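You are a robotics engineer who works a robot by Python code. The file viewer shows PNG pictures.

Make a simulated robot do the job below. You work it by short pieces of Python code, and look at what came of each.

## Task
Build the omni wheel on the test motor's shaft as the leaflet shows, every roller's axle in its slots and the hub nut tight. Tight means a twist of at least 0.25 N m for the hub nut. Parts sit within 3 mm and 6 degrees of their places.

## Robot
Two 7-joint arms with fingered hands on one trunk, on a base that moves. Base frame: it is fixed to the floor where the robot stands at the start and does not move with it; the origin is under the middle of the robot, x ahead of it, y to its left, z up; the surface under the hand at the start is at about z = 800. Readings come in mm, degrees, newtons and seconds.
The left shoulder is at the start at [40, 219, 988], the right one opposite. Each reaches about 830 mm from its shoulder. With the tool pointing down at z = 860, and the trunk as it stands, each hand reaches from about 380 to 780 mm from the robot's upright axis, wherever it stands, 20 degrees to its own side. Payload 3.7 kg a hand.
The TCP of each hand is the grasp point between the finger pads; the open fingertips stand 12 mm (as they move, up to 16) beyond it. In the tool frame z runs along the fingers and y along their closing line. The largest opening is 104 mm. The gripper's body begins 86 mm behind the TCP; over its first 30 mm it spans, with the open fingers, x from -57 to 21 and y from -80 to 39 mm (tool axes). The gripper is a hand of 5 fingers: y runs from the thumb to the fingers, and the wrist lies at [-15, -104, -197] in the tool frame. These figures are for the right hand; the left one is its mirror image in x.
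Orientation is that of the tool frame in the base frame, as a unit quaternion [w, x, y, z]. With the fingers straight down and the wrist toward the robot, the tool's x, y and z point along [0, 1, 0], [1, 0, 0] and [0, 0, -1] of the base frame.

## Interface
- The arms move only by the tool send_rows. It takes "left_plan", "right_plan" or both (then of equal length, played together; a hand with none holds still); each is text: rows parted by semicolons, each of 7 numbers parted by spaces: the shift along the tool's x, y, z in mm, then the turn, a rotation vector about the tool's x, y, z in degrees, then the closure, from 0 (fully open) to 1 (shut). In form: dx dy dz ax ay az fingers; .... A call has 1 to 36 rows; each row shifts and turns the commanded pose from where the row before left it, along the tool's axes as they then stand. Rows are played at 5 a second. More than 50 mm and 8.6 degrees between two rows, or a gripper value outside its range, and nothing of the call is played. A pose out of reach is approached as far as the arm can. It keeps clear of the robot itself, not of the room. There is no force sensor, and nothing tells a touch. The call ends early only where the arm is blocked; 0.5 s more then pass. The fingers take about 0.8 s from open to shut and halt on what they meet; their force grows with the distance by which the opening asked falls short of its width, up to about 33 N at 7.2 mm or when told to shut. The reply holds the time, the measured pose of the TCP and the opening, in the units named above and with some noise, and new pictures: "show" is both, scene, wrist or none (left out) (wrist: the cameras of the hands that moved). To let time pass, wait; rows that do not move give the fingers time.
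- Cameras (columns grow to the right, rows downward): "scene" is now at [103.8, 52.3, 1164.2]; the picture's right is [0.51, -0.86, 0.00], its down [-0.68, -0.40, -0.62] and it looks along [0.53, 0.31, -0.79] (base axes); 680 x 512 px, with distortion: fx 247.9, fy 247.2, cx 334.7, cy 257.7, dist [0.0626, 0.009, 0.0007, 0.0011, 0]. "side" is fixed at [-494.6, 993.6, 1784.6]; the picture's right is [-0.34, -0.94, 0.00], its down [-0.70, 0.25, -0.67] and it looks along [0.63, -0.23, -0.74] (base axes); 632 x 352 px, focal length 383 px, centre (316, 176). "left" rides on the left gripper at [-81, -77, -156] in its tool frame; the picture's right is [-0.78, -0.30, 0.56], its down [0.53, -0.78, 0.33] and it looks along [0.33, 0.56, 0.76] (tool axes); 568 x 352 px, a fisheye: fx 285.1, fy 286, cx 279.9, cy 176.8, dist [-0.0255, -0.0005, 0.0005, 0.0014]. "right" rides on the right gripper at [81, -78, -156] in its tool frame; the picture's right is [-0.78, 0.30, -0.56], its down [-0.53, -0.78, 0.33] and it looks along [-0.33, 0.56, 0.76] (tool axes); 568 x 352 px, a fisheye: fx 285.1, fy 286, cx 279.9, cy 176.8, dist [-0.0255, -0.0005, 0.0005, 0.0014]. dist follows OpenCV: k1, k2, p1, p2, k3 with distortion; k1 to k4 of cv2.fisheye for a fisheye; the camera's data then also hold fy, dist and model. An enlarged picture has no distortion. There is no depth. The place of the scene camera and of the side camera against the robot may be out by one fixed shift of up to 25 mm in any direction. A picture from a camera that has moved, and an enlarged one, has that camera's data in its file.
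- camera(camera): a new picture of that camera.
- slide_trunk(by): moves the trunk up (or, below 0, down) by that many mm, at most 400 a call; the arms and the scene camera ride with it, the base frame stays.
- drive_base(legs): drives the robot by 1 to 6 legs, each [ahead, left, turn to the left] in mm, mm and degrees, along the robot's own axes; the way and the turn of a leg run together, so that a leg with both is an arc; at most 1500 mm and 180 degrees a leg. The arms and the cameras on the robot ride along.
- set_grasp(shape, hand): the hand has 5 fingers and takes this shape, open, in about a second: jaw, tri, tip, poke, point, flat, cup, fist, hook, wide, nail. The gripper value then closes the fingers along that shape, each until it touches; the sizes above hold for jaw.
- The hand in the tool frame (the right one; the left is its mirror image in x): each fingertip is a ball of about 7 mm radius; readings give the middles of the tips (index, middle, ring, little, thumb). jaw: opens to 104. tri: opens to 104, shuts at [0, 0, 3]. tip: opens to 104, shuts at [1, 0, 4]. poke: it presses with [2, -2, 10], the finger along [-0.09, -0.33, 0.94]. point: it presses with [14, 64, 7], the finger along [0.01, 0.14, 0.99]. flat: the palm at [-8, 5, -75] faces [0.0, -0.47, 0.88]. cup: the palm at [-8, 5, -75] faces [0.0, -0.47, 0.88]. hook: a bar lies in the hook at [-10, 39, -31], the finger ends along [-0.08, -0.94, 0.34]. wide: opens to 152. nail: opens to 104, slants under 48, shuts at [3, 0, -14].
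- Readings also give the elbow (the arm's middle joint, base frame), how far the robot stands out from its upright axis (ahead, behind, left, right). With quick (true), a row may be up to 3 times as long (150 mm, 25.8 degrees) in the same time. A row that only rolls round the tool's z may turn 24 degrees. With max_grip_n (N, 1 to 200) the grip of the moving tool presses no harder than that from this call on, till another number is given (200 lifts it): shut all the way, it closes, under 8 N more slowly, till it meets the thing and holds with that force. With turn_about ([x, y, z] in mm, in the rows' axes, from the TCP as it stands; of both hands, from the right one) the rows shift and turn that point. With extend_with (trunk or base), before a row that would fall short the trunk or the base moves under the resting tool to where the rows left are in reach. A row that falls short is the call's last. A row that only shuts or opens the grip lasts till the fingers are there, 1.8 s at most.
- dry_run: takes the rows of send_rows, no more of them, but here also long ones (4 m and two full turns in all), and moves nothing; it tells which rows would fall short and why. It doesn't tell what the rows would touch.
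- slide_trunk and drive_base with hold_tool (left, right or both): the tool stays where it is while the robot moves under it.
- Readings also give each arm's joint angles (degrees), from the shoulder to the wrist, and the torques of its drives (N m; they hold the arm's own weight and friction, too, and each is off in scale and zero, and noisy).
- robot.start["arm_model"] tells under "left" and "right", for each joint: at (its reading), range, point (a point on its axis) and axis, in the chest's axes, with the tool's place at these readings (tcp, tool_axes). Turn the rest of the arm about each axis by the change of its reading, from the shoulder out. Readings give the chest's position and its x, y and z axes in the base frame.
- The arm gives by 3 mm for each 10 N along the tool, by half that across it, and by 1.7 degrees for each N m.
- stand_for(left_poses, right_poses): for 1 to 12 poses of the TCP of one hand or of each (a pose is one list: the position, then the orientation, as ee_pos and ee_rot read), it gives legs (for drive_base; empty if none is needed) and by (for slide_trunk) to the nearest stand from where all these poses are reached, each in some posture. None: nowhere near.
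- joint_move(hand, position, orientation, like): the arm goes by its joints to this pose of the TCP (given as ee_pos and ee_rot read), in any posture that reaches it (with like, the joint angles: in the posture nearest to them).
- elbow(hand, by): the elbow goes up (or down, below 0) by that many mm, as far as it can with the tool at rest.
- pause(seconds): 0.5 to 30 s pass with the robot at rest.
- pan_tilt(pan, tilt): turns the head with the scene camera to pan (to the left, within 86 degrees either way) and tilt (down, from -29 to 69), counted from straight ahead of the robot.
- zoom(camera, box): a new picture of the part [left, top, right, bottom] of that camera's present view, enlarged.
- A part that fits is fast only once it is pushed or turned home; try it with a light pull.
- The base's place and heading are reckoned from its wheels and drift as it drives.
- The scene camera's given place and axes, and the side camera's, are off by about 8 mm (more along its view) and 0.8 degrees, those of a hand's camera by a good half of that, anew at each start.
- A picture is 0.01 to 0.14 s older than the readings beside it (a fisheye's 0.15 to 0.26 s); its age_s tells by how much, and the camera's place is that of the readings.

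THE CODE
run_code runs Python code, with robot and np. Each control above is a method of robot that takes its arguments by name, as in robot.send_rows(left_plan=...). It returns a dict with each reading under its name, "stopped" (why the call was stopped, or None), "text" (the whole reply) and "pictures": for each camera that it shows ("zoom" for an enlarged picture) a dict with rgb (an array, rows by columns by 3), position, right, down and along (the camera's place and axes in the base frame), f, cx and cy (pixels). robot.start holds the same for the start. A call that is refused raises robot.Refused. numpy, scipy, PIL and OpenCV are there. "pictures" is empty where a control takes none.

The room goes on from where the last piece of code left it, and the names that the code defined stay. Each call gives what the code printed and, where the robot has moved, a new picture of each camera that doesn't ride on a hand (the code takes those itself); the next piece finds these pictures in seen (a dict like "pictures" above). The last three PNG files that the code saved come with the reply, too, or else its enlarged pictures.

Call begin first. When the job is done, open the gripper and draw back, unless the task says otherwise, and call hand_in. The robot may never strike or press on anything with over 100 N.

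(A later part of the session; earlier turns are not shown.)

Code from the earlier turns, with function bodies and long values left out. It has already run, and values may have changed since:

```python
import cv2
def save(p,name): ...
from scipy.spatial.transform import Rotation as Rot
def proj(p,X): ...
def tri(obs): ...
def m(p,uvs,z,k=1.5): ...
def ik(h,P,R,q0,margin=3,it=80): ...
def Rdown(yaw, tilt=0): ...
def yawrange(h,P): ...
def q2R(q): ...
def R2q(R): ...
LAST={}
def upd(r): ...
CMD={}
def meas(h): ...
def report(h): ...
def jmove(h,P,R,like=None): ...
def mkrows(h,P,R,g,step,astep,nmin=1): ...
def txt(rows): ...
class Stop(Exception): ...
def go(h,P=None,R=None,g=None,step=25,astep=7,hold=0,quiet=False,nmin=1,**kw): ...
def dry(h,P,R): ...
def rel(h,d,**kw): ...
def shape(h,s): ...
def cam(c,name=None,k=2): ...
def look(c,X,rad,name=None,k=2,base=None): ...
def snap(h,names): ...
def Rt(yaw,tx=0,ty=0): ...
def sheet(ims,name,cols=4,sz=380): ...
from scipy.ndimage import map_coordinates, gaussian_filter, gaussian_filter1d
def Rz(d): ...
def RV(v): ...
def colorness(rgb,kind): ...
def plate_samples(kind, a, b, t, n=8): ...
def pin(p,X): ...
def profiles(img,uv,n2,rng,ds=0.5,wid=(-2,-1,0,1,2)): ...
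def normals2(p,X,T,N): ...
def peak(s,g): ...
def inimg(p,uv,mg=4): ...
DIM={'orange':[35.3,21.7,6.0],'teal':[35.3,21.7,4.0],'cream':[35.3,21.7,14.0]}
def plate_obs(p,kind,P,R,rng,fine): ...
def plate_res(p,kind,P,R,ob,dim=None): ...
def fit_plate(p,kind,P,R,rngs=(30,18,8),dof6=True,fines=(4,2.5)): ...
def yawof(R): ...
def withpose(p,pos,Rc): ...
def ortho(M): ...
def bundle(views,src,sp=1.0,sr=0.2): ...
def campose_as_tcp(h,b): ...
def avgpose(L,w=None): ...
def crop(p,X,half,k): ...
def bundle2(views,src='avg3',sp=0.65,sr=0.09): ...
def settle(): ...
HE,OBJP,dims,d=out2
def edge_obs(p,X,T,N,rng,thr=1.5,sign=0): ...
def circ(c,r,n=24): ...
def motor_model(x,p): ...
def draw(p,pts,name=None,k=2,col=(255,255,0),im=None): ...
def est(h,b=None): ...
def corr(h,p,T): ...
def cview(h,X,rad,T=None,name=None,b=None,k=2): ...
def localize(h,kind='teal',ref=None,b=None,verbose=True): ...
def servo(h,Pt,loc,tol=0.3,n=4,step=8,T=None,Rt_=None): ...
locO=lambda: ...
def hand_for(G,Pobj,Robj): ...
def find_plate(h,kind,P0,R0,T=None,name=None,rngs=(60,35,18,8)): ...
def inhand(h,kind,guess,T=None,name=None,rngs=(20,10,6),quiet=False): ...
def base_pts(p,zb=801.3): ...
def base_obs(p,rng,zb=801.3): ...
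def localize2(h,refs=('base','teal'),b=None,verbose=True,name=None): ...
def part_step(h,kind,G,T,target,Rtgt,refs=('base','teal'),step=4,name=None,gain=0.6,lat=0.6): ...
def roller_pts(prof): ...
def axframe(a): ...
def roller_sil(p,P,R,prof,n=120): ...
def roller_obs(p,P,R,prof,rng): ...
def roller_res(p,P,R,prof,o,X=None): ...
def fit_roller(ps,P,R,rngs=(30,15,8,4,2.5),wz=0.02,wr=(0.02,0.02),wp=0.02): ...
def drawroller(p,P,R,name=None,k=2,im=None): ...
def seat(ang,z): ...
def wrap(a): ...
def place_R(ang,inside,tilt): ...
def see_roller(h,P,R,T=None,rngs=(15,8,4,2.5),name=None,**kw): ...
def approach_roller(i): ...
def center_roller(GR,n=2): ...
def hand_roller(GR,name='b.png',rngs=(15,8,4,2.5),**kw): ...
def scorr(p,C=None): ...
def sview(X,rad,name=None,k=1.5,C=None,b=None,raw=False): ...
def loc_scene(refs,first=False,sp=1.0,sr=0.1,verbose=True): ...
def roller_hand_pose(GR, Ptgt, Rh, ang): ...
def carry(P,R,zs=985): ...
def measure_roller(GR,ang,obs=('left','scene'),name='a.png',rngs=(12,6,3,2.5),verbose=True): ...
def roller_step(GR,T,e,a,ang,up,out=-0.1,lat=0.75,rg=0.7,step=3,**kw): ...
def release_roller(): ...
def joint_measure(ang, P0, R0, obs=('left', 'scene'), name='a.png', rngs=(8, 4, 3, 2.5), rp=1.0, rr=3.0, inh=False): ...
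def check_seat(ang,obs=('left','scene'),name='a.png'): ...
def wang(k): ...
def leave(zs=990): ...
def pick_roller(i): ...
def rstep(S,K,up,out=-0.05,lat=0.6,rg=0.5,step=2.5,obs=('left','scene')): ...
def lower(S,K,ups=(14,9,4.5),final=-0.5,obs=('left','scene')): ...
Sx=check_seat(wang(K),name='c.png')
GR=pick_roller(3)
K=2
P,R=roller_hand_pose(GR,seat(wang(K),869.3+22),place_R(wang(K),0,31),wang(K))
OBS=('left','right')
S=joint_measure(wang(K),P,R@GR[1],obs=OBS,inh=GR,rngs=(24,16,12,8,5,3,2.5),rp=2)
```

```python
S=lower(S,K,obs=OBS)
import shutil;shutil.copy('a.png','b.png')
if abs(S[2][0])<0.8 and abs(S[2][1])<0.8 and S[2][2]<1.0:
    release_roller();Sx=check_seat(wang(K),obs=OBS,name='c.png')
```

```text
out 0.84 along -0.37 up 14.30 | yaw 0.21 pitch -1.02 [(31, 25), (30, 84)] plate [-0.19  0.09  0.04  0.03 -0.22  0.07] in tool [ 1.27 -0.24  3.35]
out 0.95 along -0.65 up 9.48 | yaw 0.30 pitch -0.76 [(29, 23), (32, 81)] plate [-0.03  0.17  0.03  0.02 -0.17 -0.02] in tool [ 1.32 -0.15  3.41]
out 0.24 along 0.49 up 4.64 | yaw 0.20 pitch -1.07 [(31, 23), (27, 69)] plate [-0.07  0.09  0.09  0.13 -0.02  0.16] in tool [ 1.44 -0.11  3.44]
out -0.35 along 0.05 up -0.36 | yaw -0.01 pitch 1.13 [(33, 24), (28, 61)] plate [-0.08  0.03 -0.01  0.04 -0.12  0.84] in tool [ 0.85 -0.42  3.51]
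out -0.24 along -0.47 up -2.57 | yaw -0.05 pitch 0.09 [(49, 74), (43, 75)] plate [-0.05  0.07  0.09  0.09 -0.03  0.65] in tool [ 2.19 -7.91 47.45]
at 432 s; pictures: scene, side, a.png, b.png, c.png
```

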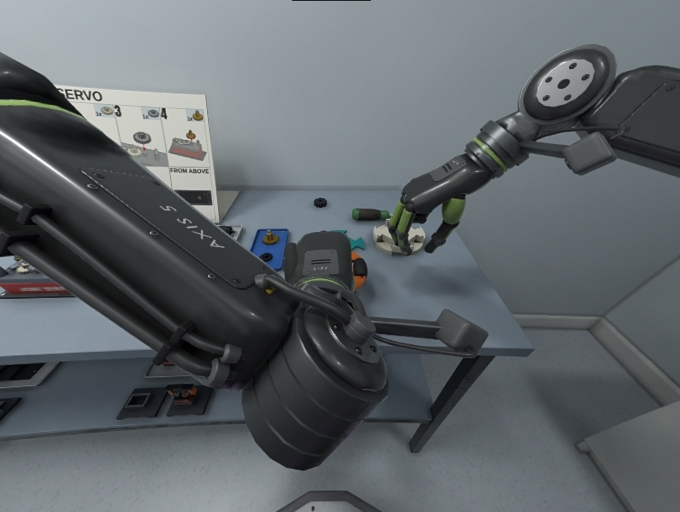

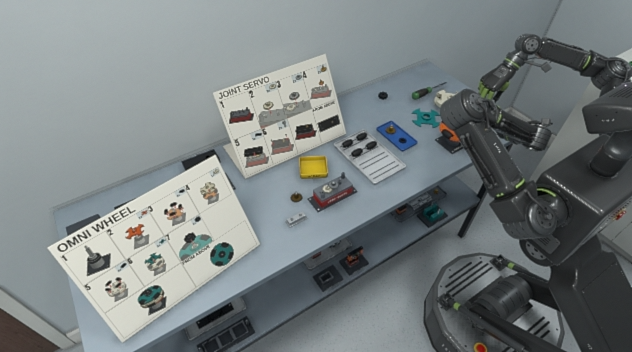

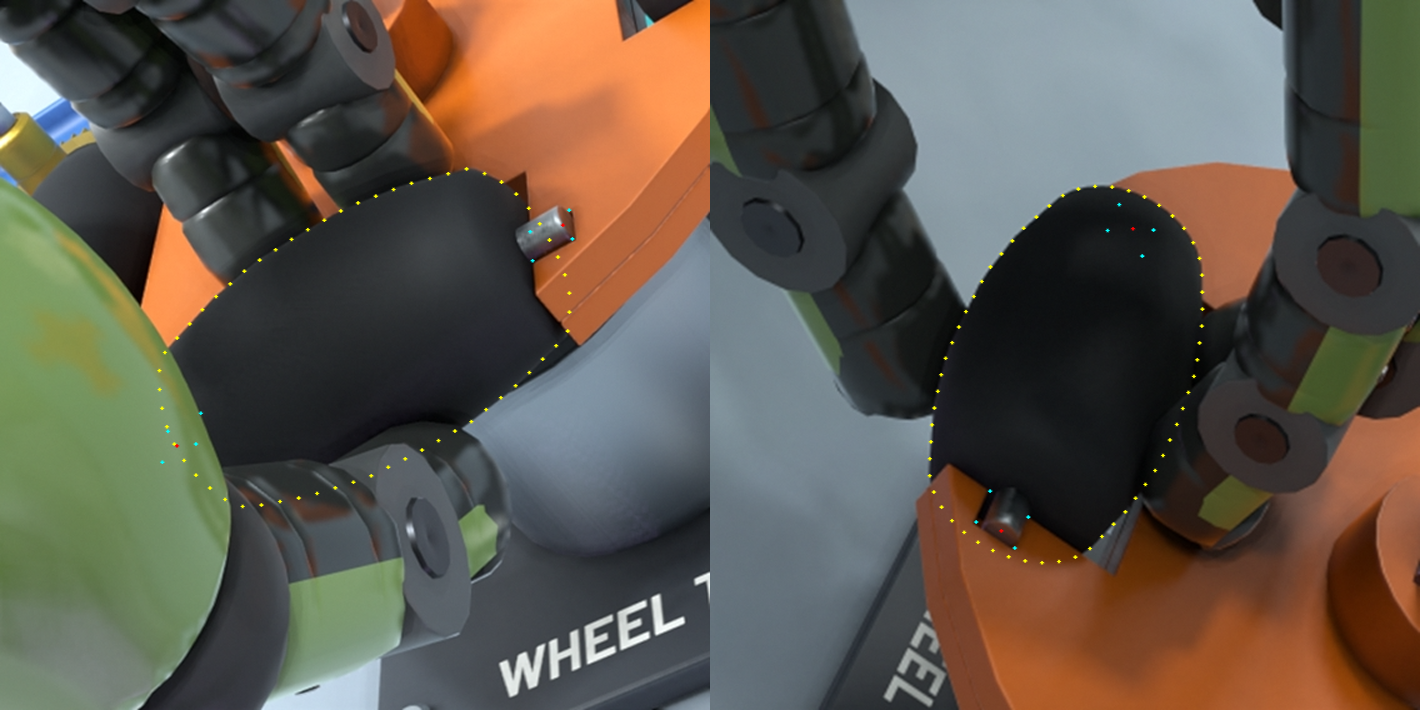

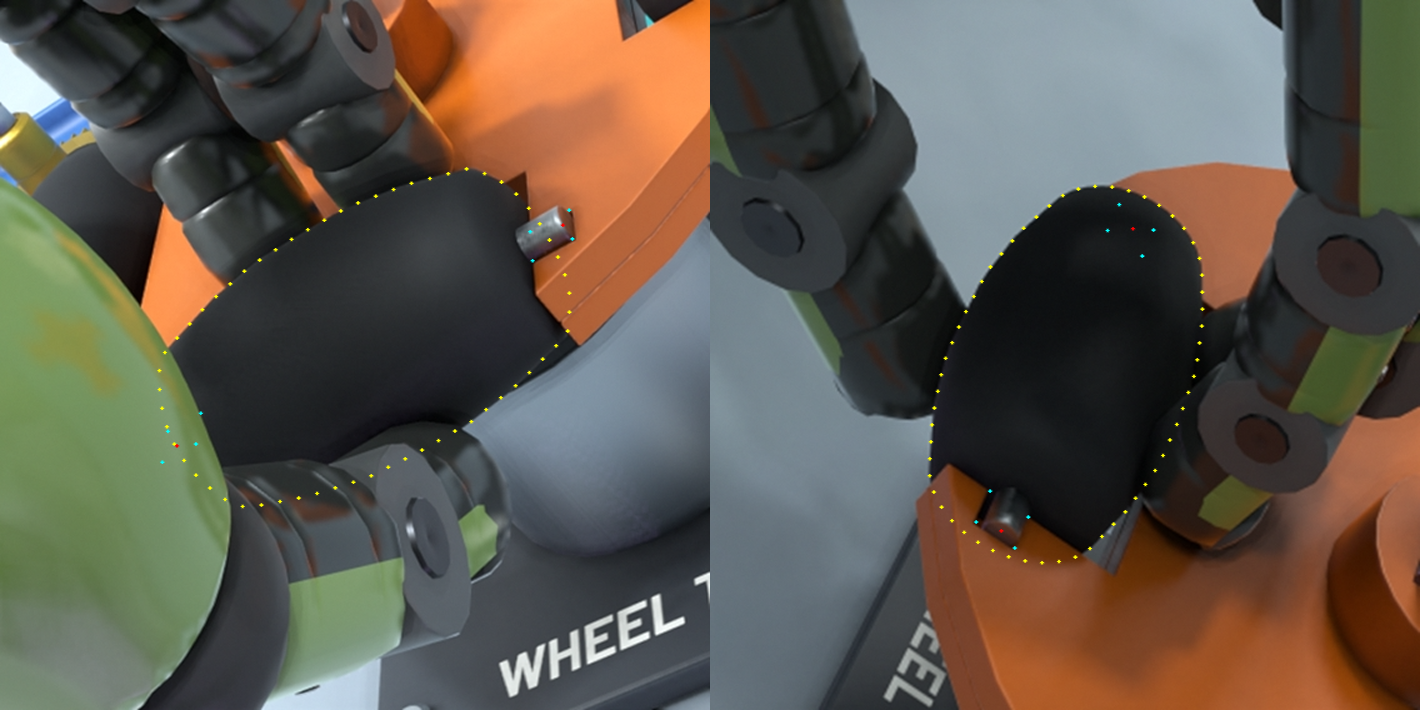

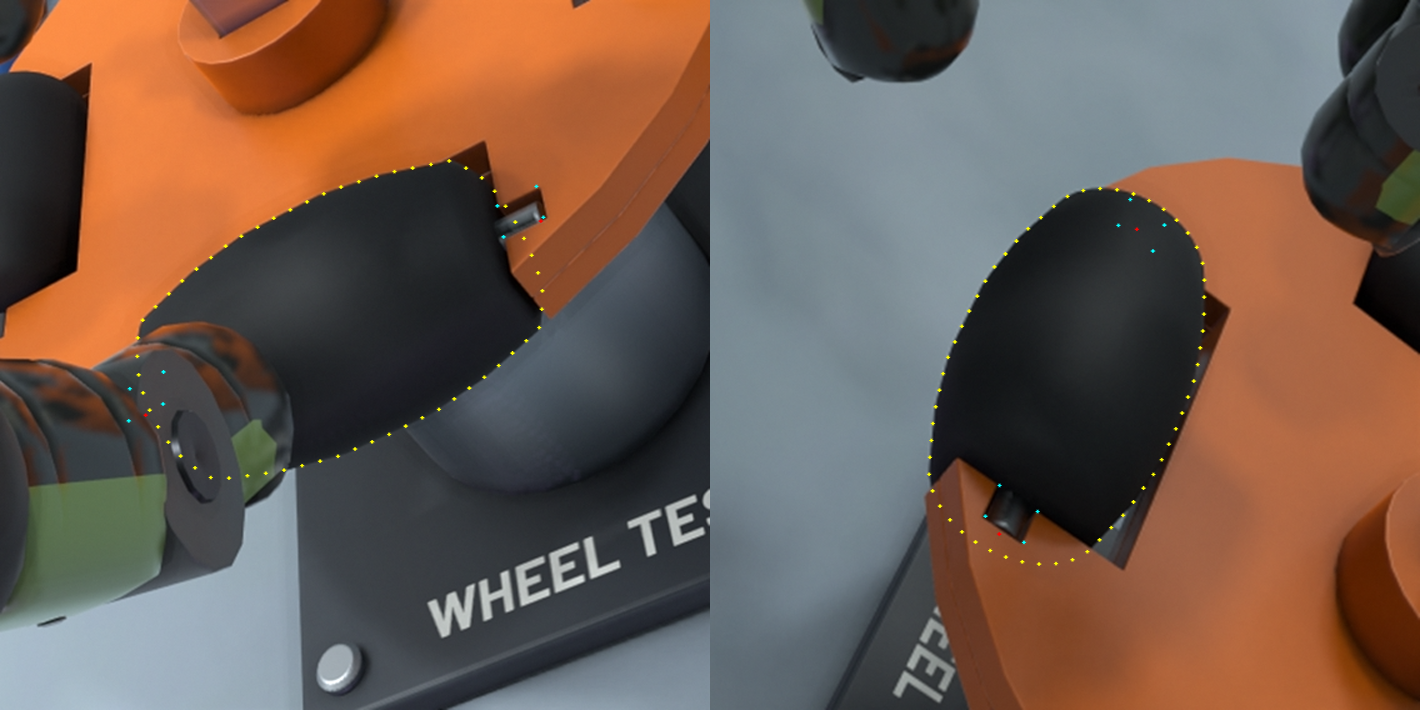

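```python
OBJP['orange']=(OBJP['orange'][0],Rz(14.0))
leave(975)
go('left',[260,420,1000],Rt(12.8),step=30,quiet=True)
go('right',[345,20,990],step=25,quiet=True)
CV=[]
for P,R in [([380,70,1000],Rt(20)),([530,10,930],Rt(20)),([520,20,930],Rt(70)),([540,0,920],Rt(-25))]:
    t=dry('right',P,R)
    if not t.startswith('every row'): print('skip',P,t[:200]); continue
    go('right',P,R,g=0.0,step=30);settle()
    T=localize2('right',('teal','base'))
    if not CV: cview('right',OBJP['orange'][0],72,T,'c.png')
    CV.append(cview('right',[526,42,825],70,T))
save(cv2.resize(CV[1]['rgb'],None,fx=2,fy=2,interpolation=cv2.INTER_CUBIC),'a.png');save(cv2.resize(CV[2]['rgb'],None,fx=2,fy=2,interpolation=cv2.INTER_CUBIC),'b.png')
```

```text
right pos [ 379.7   72.8 1001.7] dP [-0.3  2.8  1.7] dR [-0.25  0.04  0.2 ] w 96.7 q [ 134.   35. -108.   99.   96.  -71.   57.] chest z 987.7
loc {'teal': 80, 'base': 0} med 0.24 corr [ 0.04  0.56 -0.43  0.05  0.04  0.01] true-cmd [-0.29  2.35  0.83]
right pos [530.4  11.1 929.7] dP [ 0.4  1.1 -0.3] dR [-0.12  0.23  0.36] w 96.7 q [ 118.   35. -111.   73.   94.  -60.   32.] chest z 989.3
loc {'teal': 48} med 0.23 corr [ 0.44  0.33 -0.1  -0.03  0.01 -0.04] true-cmd [1.1  1.47 0.39]
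right pos [518.1  21.7 931.3] dP [-1.9  1.7  1.3] dR [-0.13 -0.09  0.55] w 96.7 q [105.  32. -92.  53. 119. -73. -38.] chest z 989.4
loc {'teal': 66, 'base': 37} med 0.42 corr [ 0.09  1.   -0.41  0.02  0.08 -0.01] true-cmd [-0.87  2.56  1.07]
right pos [539.1   2.5 922.2] dP [-0.9  2.5  2.2] dR [-0.39 -0.25  0.19] w 96.7 q [ 121.   22. -122.   68.   87.  -76.   80.] chest z 986.2
loc {'teal': 40} med 0.19 corr [-0.72 -0.18  0.79  0.03  0.06 -0.03] true-cmd [-1.02  1.3   1.95]
at 451 s; pictures: scene, side, c.png, a.png, b.png
```

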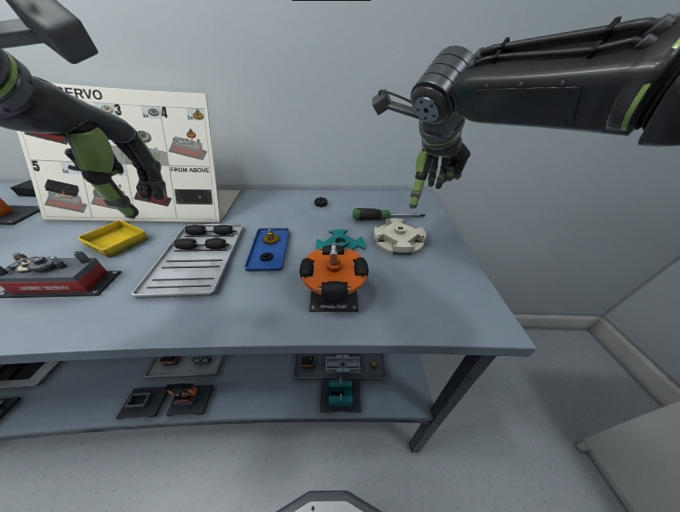

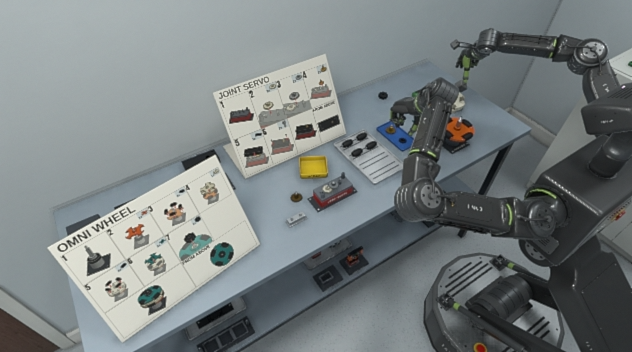

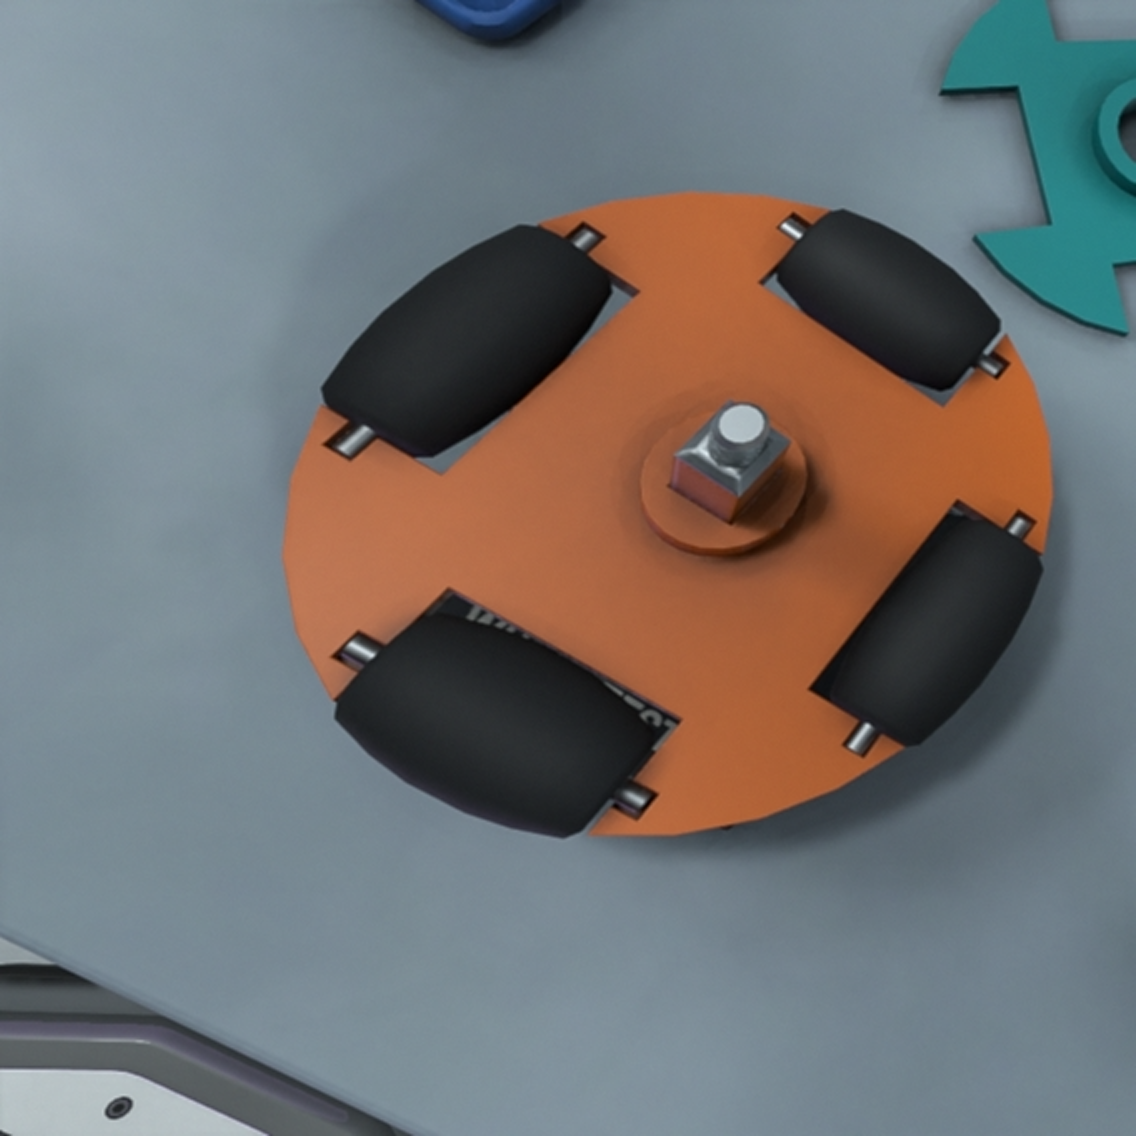

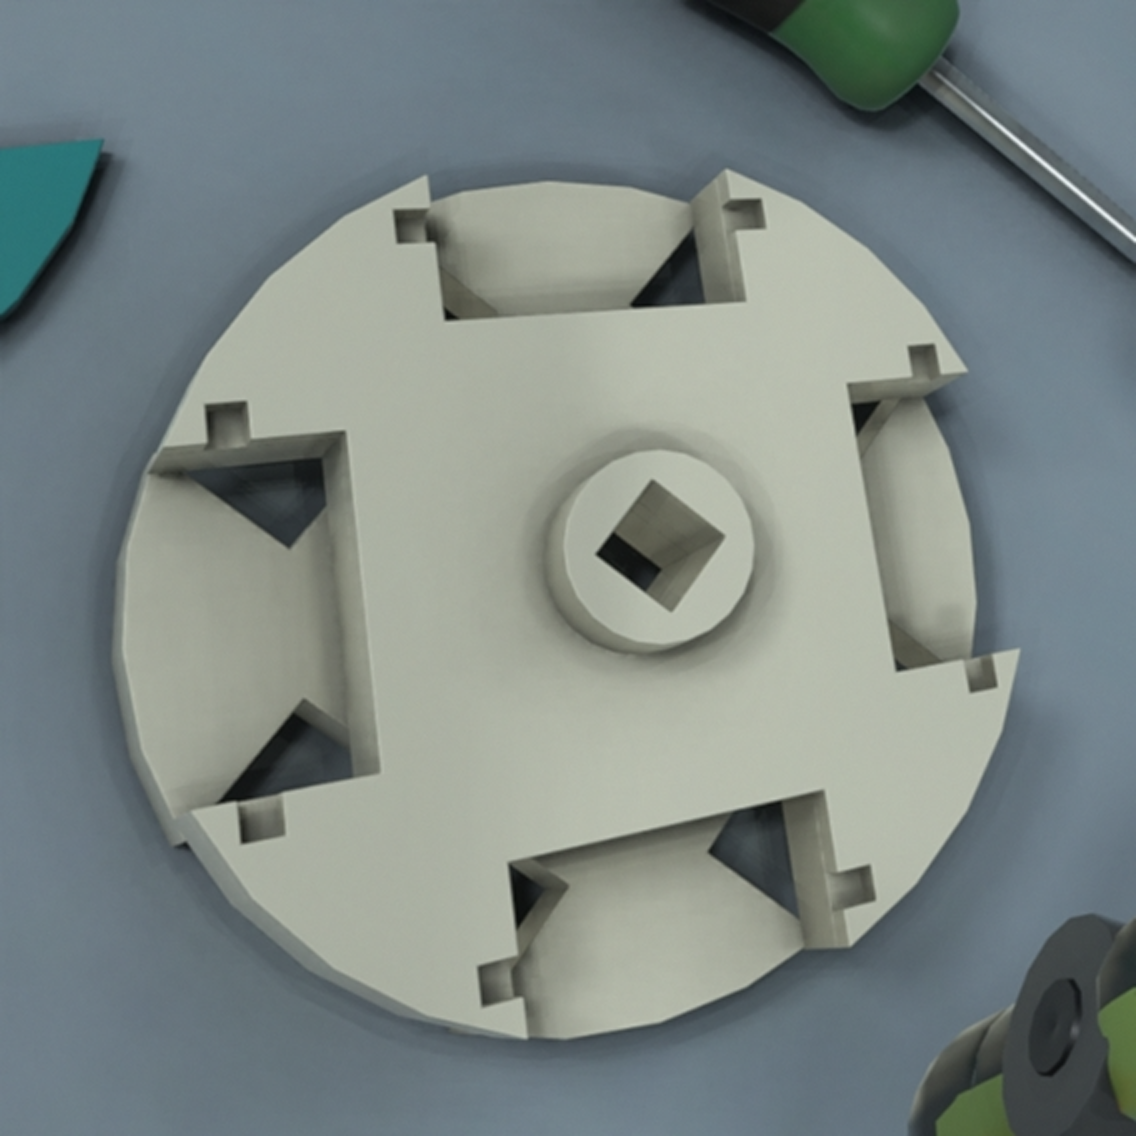

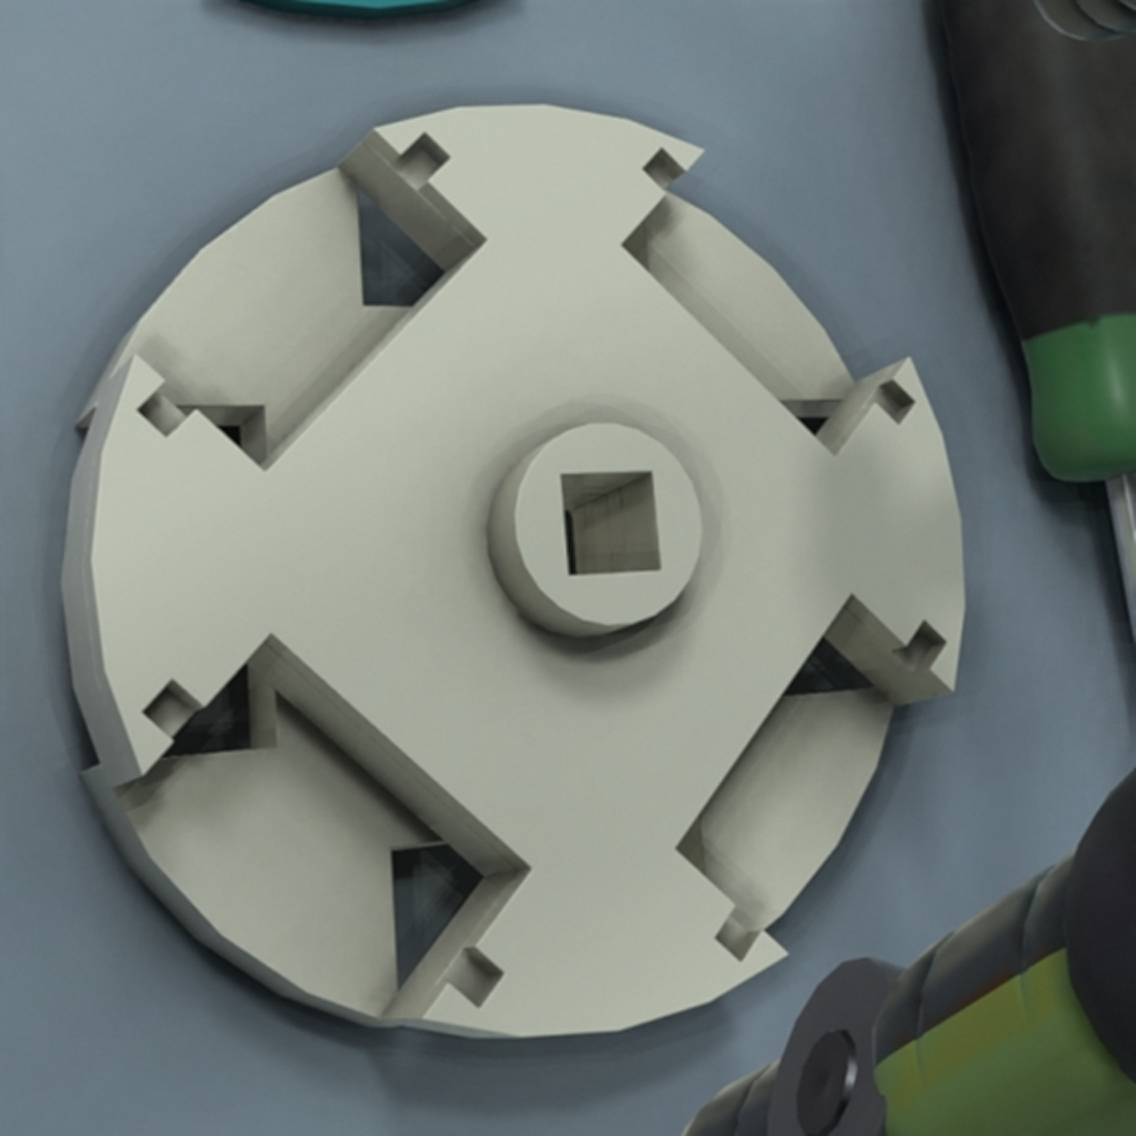

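```python
A,B=CV[1],CV[2]
inn=[(446,321),(746,301),(847,383),(896,671),(825,790),(508,862),(381,772),(346,432)]
for z in (822,824,826,828,830):
    Q=m(A,inn,z,2);Q2=m(B,[(487,239),(621,245),(835,455),(853,594),(675,849),(531,868),(271,633),(265,470)],z,2)
    print(z,Q.mean(0),Q2.mean(0),np.linalg.norm(Q-Q.mean(0),axis=1).mean(),'want',np.hypot(35.35,21.65))
e=Q[1]-Q[0];print('edge dir',np.degrees(np.arctan2(e[1],e[0])))
H=m(A,[(652,480),(725,536),(671,612),(595,553)],835,2);e=H[1]-H[0];print('hole dir',np.degrees(np.arctan2(e[1],e[0])),np.linalg.norm(e))
print('hole centre',tri([(A,((660.7+.5)/2-.5,(545+.5)/2-.5)),(B,((610.7+.5)/2-.5,(522+.5)/2-.5))]))
print('lower layer top corner',m(A,[(290,548),(303,698),(708,853),(568,886)],812,2))
_plate_obs=plate_obs
def plate_obs(p,kind,P,R,rng,fine):
    if kind!='cream': return _plate_obs(p,kind,P,R,rng,fine)
    a,b,t=DIM[kind];X0,T,N=plate_samples(kind,a,b,t);X=X0@R.T+P;Tw=T@R.T;Nw=N@R.T
    if 'lum' not in p: f=gaussian_filter(p['rgb'].astype(float),(0.6,0.6,0));p['lum']=f[...,:2].mean(2);p['wr']=(f[...,0]-f[...,2])/(f.sum(2)+30);p['sat']=np.ptp(f,axis=2)/(f.max(2)+10)
    uv,n2=normals2(p,X,Tw,Nw);s,pr=profiles(p['lum'],uv,n2,rng+4);pr=pr[...,0]
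    g=-gaussian_filter1d(pr,1.5,axis=1,order=1)*2;ref=pr[:,:5].mean(1)
    top=np.percentile(ref,80)
    gg=np.where(np.roll(pr,5,1)>0.9*ref[:,None],g,0)[:,7:-7]
    # the first clear drop from the top face outward
    first=np.argmax(gg>np.maximum(0.02*ref,0.3*gg.max(1))[:,None],1);idx=np.arange(gg.shape[1])[None]
    gg=np.where((idx>=first[:,None]-2)&(idx<=first[:,None]+6),gg,0)
    d,st,ok=peak(s[7:-7],gg);e=uv+d[:,None]*n2;i=e-3*n2
    at=lambda im:map_coordinates(im,[i[:,1],i[:,0]],order=1,mode='nearest')
    ok&=(st>0.02*ref)&(ref>0.6*top)&(at(p['wr'])>0.0)&(at(p['sat'])<0.25)&inimg(p,e)
    return np.array([(j,0,*e[j],*n2[j]) for j in np.where(ok)[0]]).reshape(-1,6)
```

```text
822 [522.01  37.79 822.  ] [522.2   39.75 822.  ] 42.292731156323725 want 41.45292510788593
824 [521.29  37.97 824.  ] [521.38  39.26 824.  ] 41.97236963753333 want 41.45292510788593
826 [520.56  38.15 826.  ] [520.55  38.76 826.  ] 41.65200811874294 want 41.45292510788593
828 [519.83  38.34 828.  ] [519.73  38.27 828.  ] 41.33164659995258 want 41.45292510788593
830 [519.1   38.52 830.  ] [518.91  37.77 830.  ] 41.011285081162185 want 41.45292510788593
edge dir -33.84682160590989
hole dir -78.57420837001007 12.641058982836377
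hole centre (array([519.95,  38.42, 837.34]), [np.float64(0.007154057325827453), np.float64(0.007154057325708503)])
lower layer top corner [[492.05  69.   812.  ]
 [481.02  52.85 812.  ]
 [505.41  -0.6  812.  ]
 [489.12  10.53 812.  ]]
at 451 s; pictures: none, as the robot has not moved
```

```python
fits=[fit_plate(p,'cream',[520.05,38.3,827.3],Rz(-33.8),rngs=(10,6)) for p in CV[1:]]
for o in fits: print(o[0],yawof(o[1]),np.degrees(o[1][:2,2]),len(o[2]),o[3])
OBJP['cream']=(np.mean([o[0] for o in fits],0),Rz(np.mean([yawof(o[1]) for o in fits])))
k2=lambda u:((u[0]+.5)/2-.5,(u[1]+.5)/2-.5)
print('lower corner',tri([(A,k2((290,548))),(B,k2((275,747)))]),tri([(A,k2((303,698))),(B,k2((392,850)))]))
draw(CV[3],plate_samples('cream',*DIM['cream'])[0]@fits[2][1].T+fits[2][0],'a.png')
print('screwdriver',m(A,[(870,100),(1130,255)],812,2))
p=cview('right',OBJP['teal'][0],40,None,'b.png')
```

```text
[520.01  38.38 827.32] -33.999235722195486 [ 0.01 -0.01] 80 0.11030866679771066
[520.08  38.53 826.98] -33.89366537139174 [0.05 0.04] 79 0.14751546757670617
[519.97  38.41 827.37] -34.00363232118769 [ 0.15 -0.14] 80 0.11518108818757214
lower corner (array([623.65,  79.96, 297.21]), [np.float64(7.620649208060111), np.float64(7.6206492080600885)]) (array([522.54,  29.  , 701.97]), [np.float64(27.651254075047497), np.float64(27.651254075047287)])
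screwdriver [[607.61  67.84 812.  ]
 [629.25  17.11 812.  ]]
at 453 s; pictures: a.png, b.png
```

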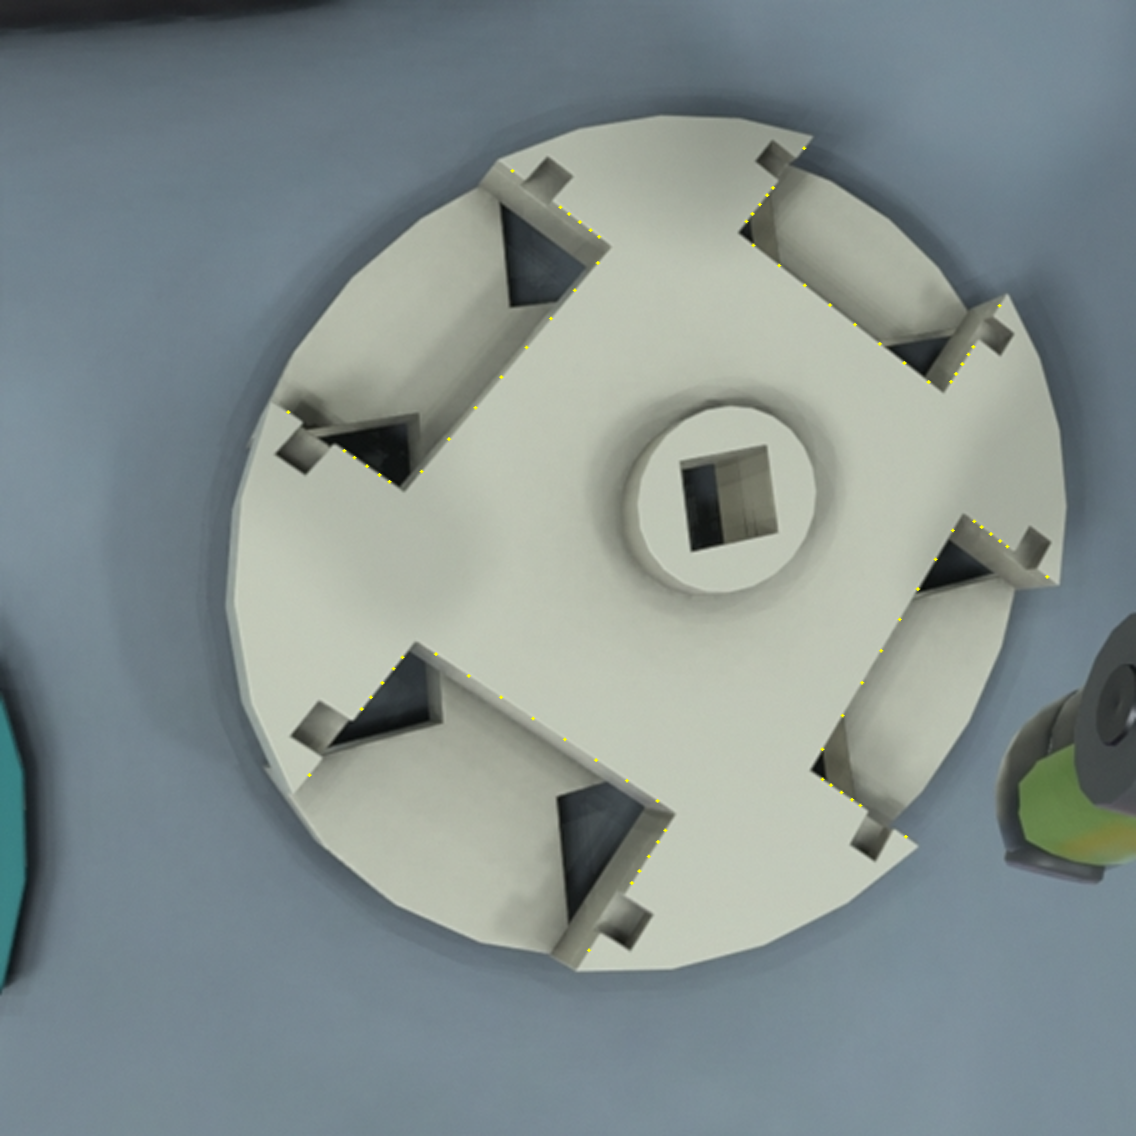

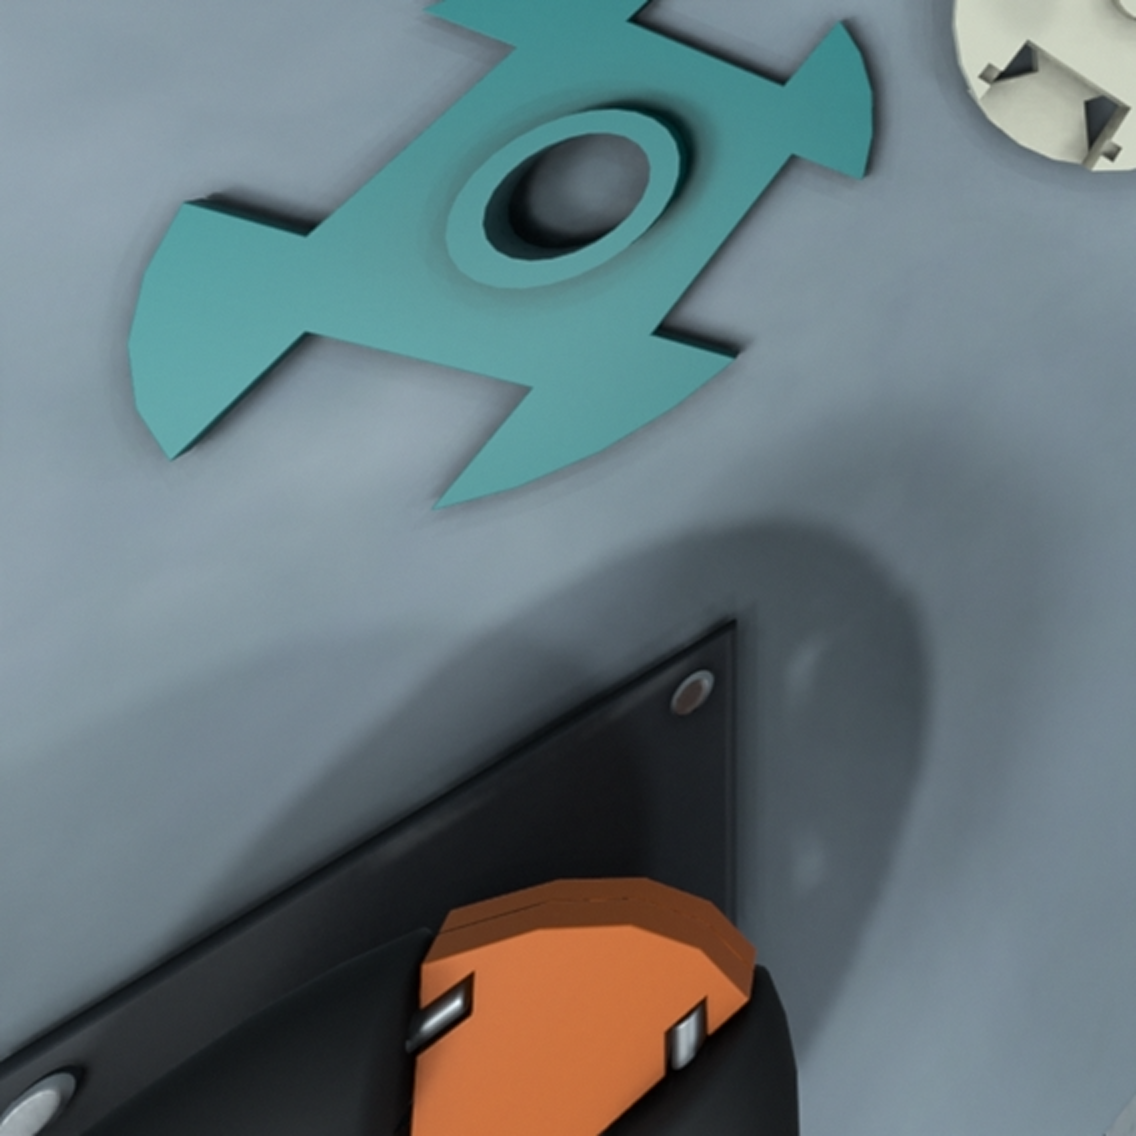

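```python
Pc,Rc=OBJP['cream'];Rh=Rdown(yawof(Rc));tgt=np.array([*Pc[:2],826.0])-Rh@[0,0.5,0]
print(dry('right',tgt,Rh)[:100])
go('right',tgt+[0,0,60],Rh,g=0.2,step=20,quiet=True)
go('right',tgt+[1,-1,20],step=12);settle()
locC=lambda:localize2('right',('cream',))
T=locC();T=servo('right',tgt+[0,0,0.3],locC,T=T,n=2,step=5,tol=0.8)
print(LAST['right_fingertips'])
cview('right',Pc,66,T,'a.png');sview(Pc+[0,0,10],70,'b.png');
```

```text
every row is in reach
right fingertips at the last pose, as now bent (base frame): [[573.0, 16.0, 82
right pos [519.7  39.6 847.9] dP [-0.91  1.88  1.9 ] dR [-0.3  -0.16  0.17] w 84.0 q [ 115.   16. -124.   70.   85.  -78.   98.] chest z 987.0
loc {'cream': 59} med 0.29 corr [-0.35  0.44  0.24  0.02 -0.06 -0.07] true-cmd [-1.13  1.77  2.07]
loc {'cream': 52} med 0.28 corr [-0.18  1.29  0.09  0.06 -0.09 -0.08] true-cmd [-0.52  2.29  1.34]
loc {'cream': 52} med 0.34 corr [ 0.19  1.14 -0.18  0.06 -0.1  -0.05] true-cmd [0.08 2.71 1.76]
servo err [0.6  0.42 0.42]
[[8.3, 49.3, 3.8], [-9.0, 48.4, 3.7], [-25.2, -6.5, -54.6], [-37.1, -8.1, -62.1], [-0.9, -48.7, 2.4]]
at 462 s; pictures: scene, side, a.png, b.png
```

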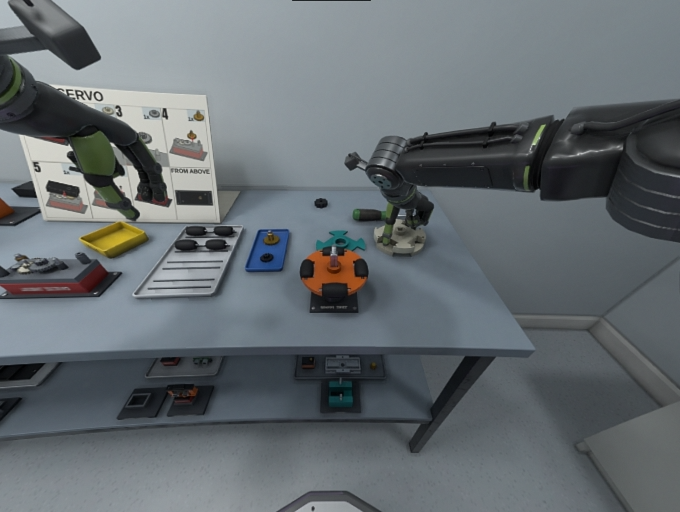

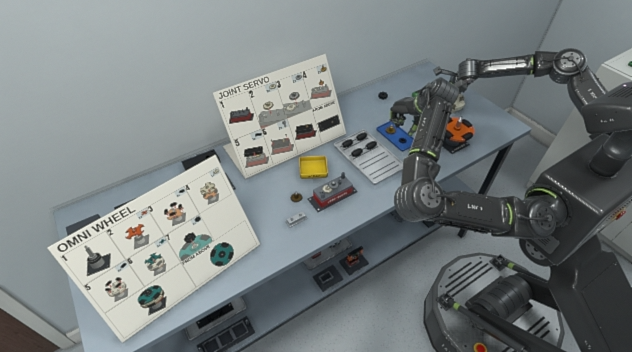

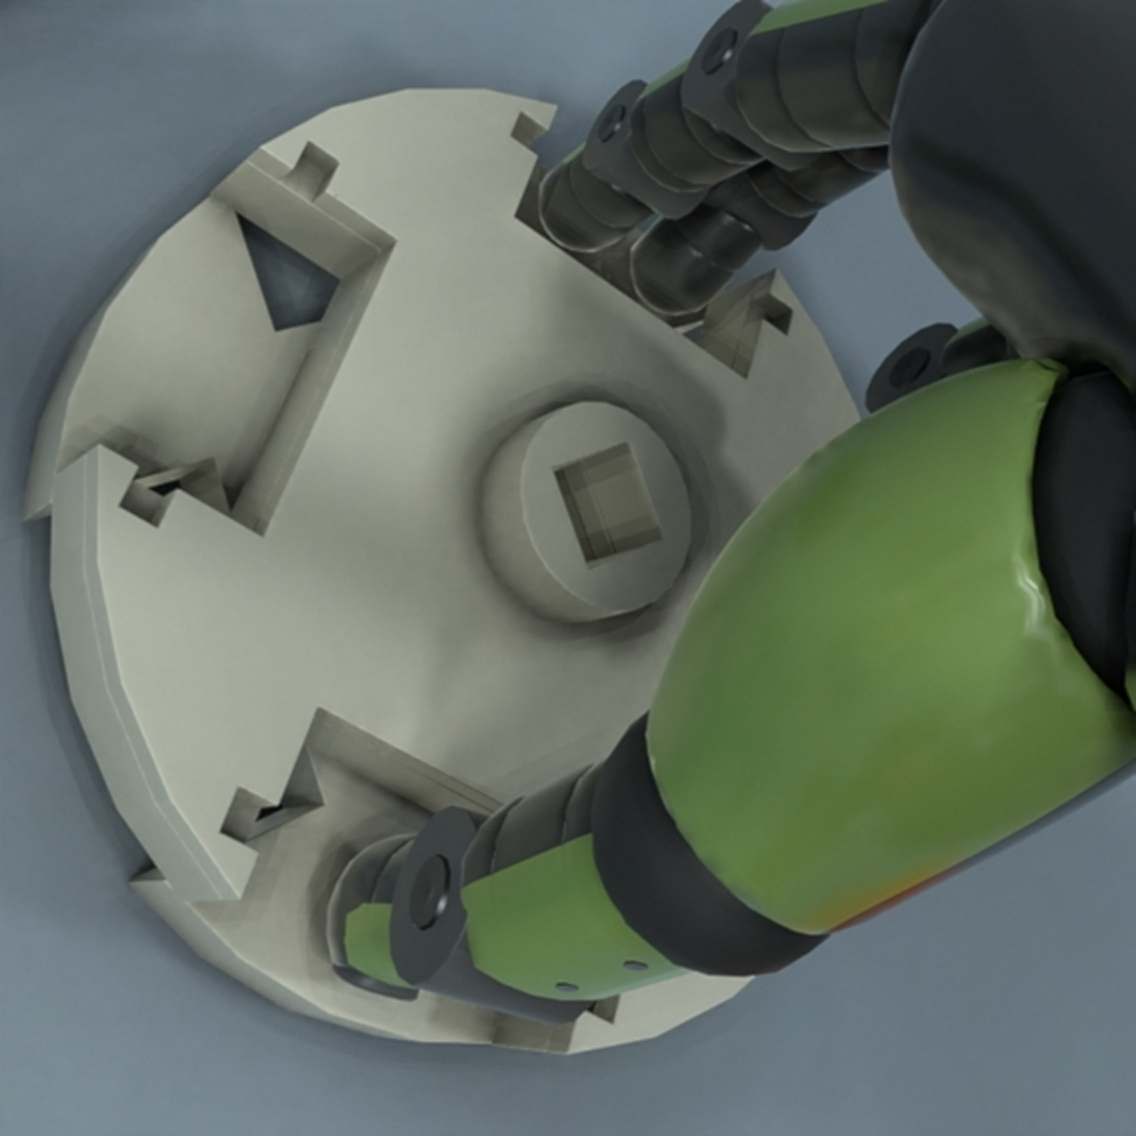

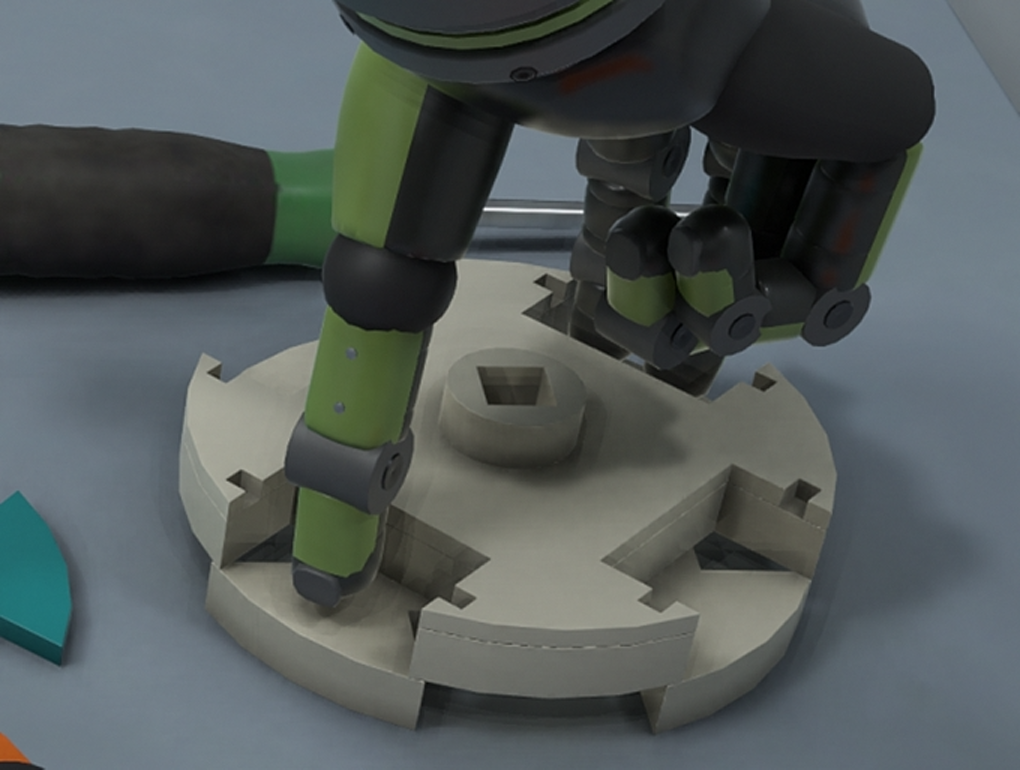

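```python
rel('right',[0,0,-1.5],quiet=True)
go('right',g=1.0,hold=3,max_grip_n=10);print(LAST['right_fingertips'])
G=inhand('right','cream',(np.array([0,0.5,-2.0]),Rh.T@Rc),rngs=(16,10,6))
rel('right',[0,0,12],step=3,quiet=True);settle();G=inhand('right','cream',G,rngs=(16,10,6))
for dd in ([0,0,12],[0,0,-12],[-12,0,0],[12,0,0]): rel('right',dd,step=12,quiet=True)
upd(robot.pause(seconds=2));G=inhand('right','cream',G,name='a.png',rngs=(16,10,6));print(LAST['right_fingertips'],LAST['right_width'])
```

```text
right pos [519.3  39.1 826. ] dP [-0.83  2.67  2.54] dR [-0.36 -0.06  0.02] w 65.0 q [ 112.   17. -123.   71.   81.  -78.  100.] chest z 989.4
[[9.3, 39.9, 4.4], [-8.9, 39.8, 4.0], [-25.4, -7.0, -63.5], [-35.8, -7.2, -68.5], [-0.4, -41.1, 3.4]]
in hand [ 0.35 -0.77 -2.04] world [519.41  38.77 827.29] yaw -34.05 tilt [0.3  0.15] n 50 0.2
in hand [ 0.54 -0.71 -1.72] world [520.06  38.15 837.82] yaw -33.89 tilt [0.61 0.35] n 49 0.13
in hand [ 0.51 -1.06 -1.13] world [518.26  39.96 837.13] yaw -34.58 tilt [-0.44 -0.89] n 50 0.19
[[9.2, 38.9, 4.2], [-9.6, 39.3, 3.9], [-24.9, -3.8, -66.6], [-36.7, -4.2, -70.9], [1.3, -42.4, 3.0]] 67.5
at 470 s; pictures: scene, side, a.png
```

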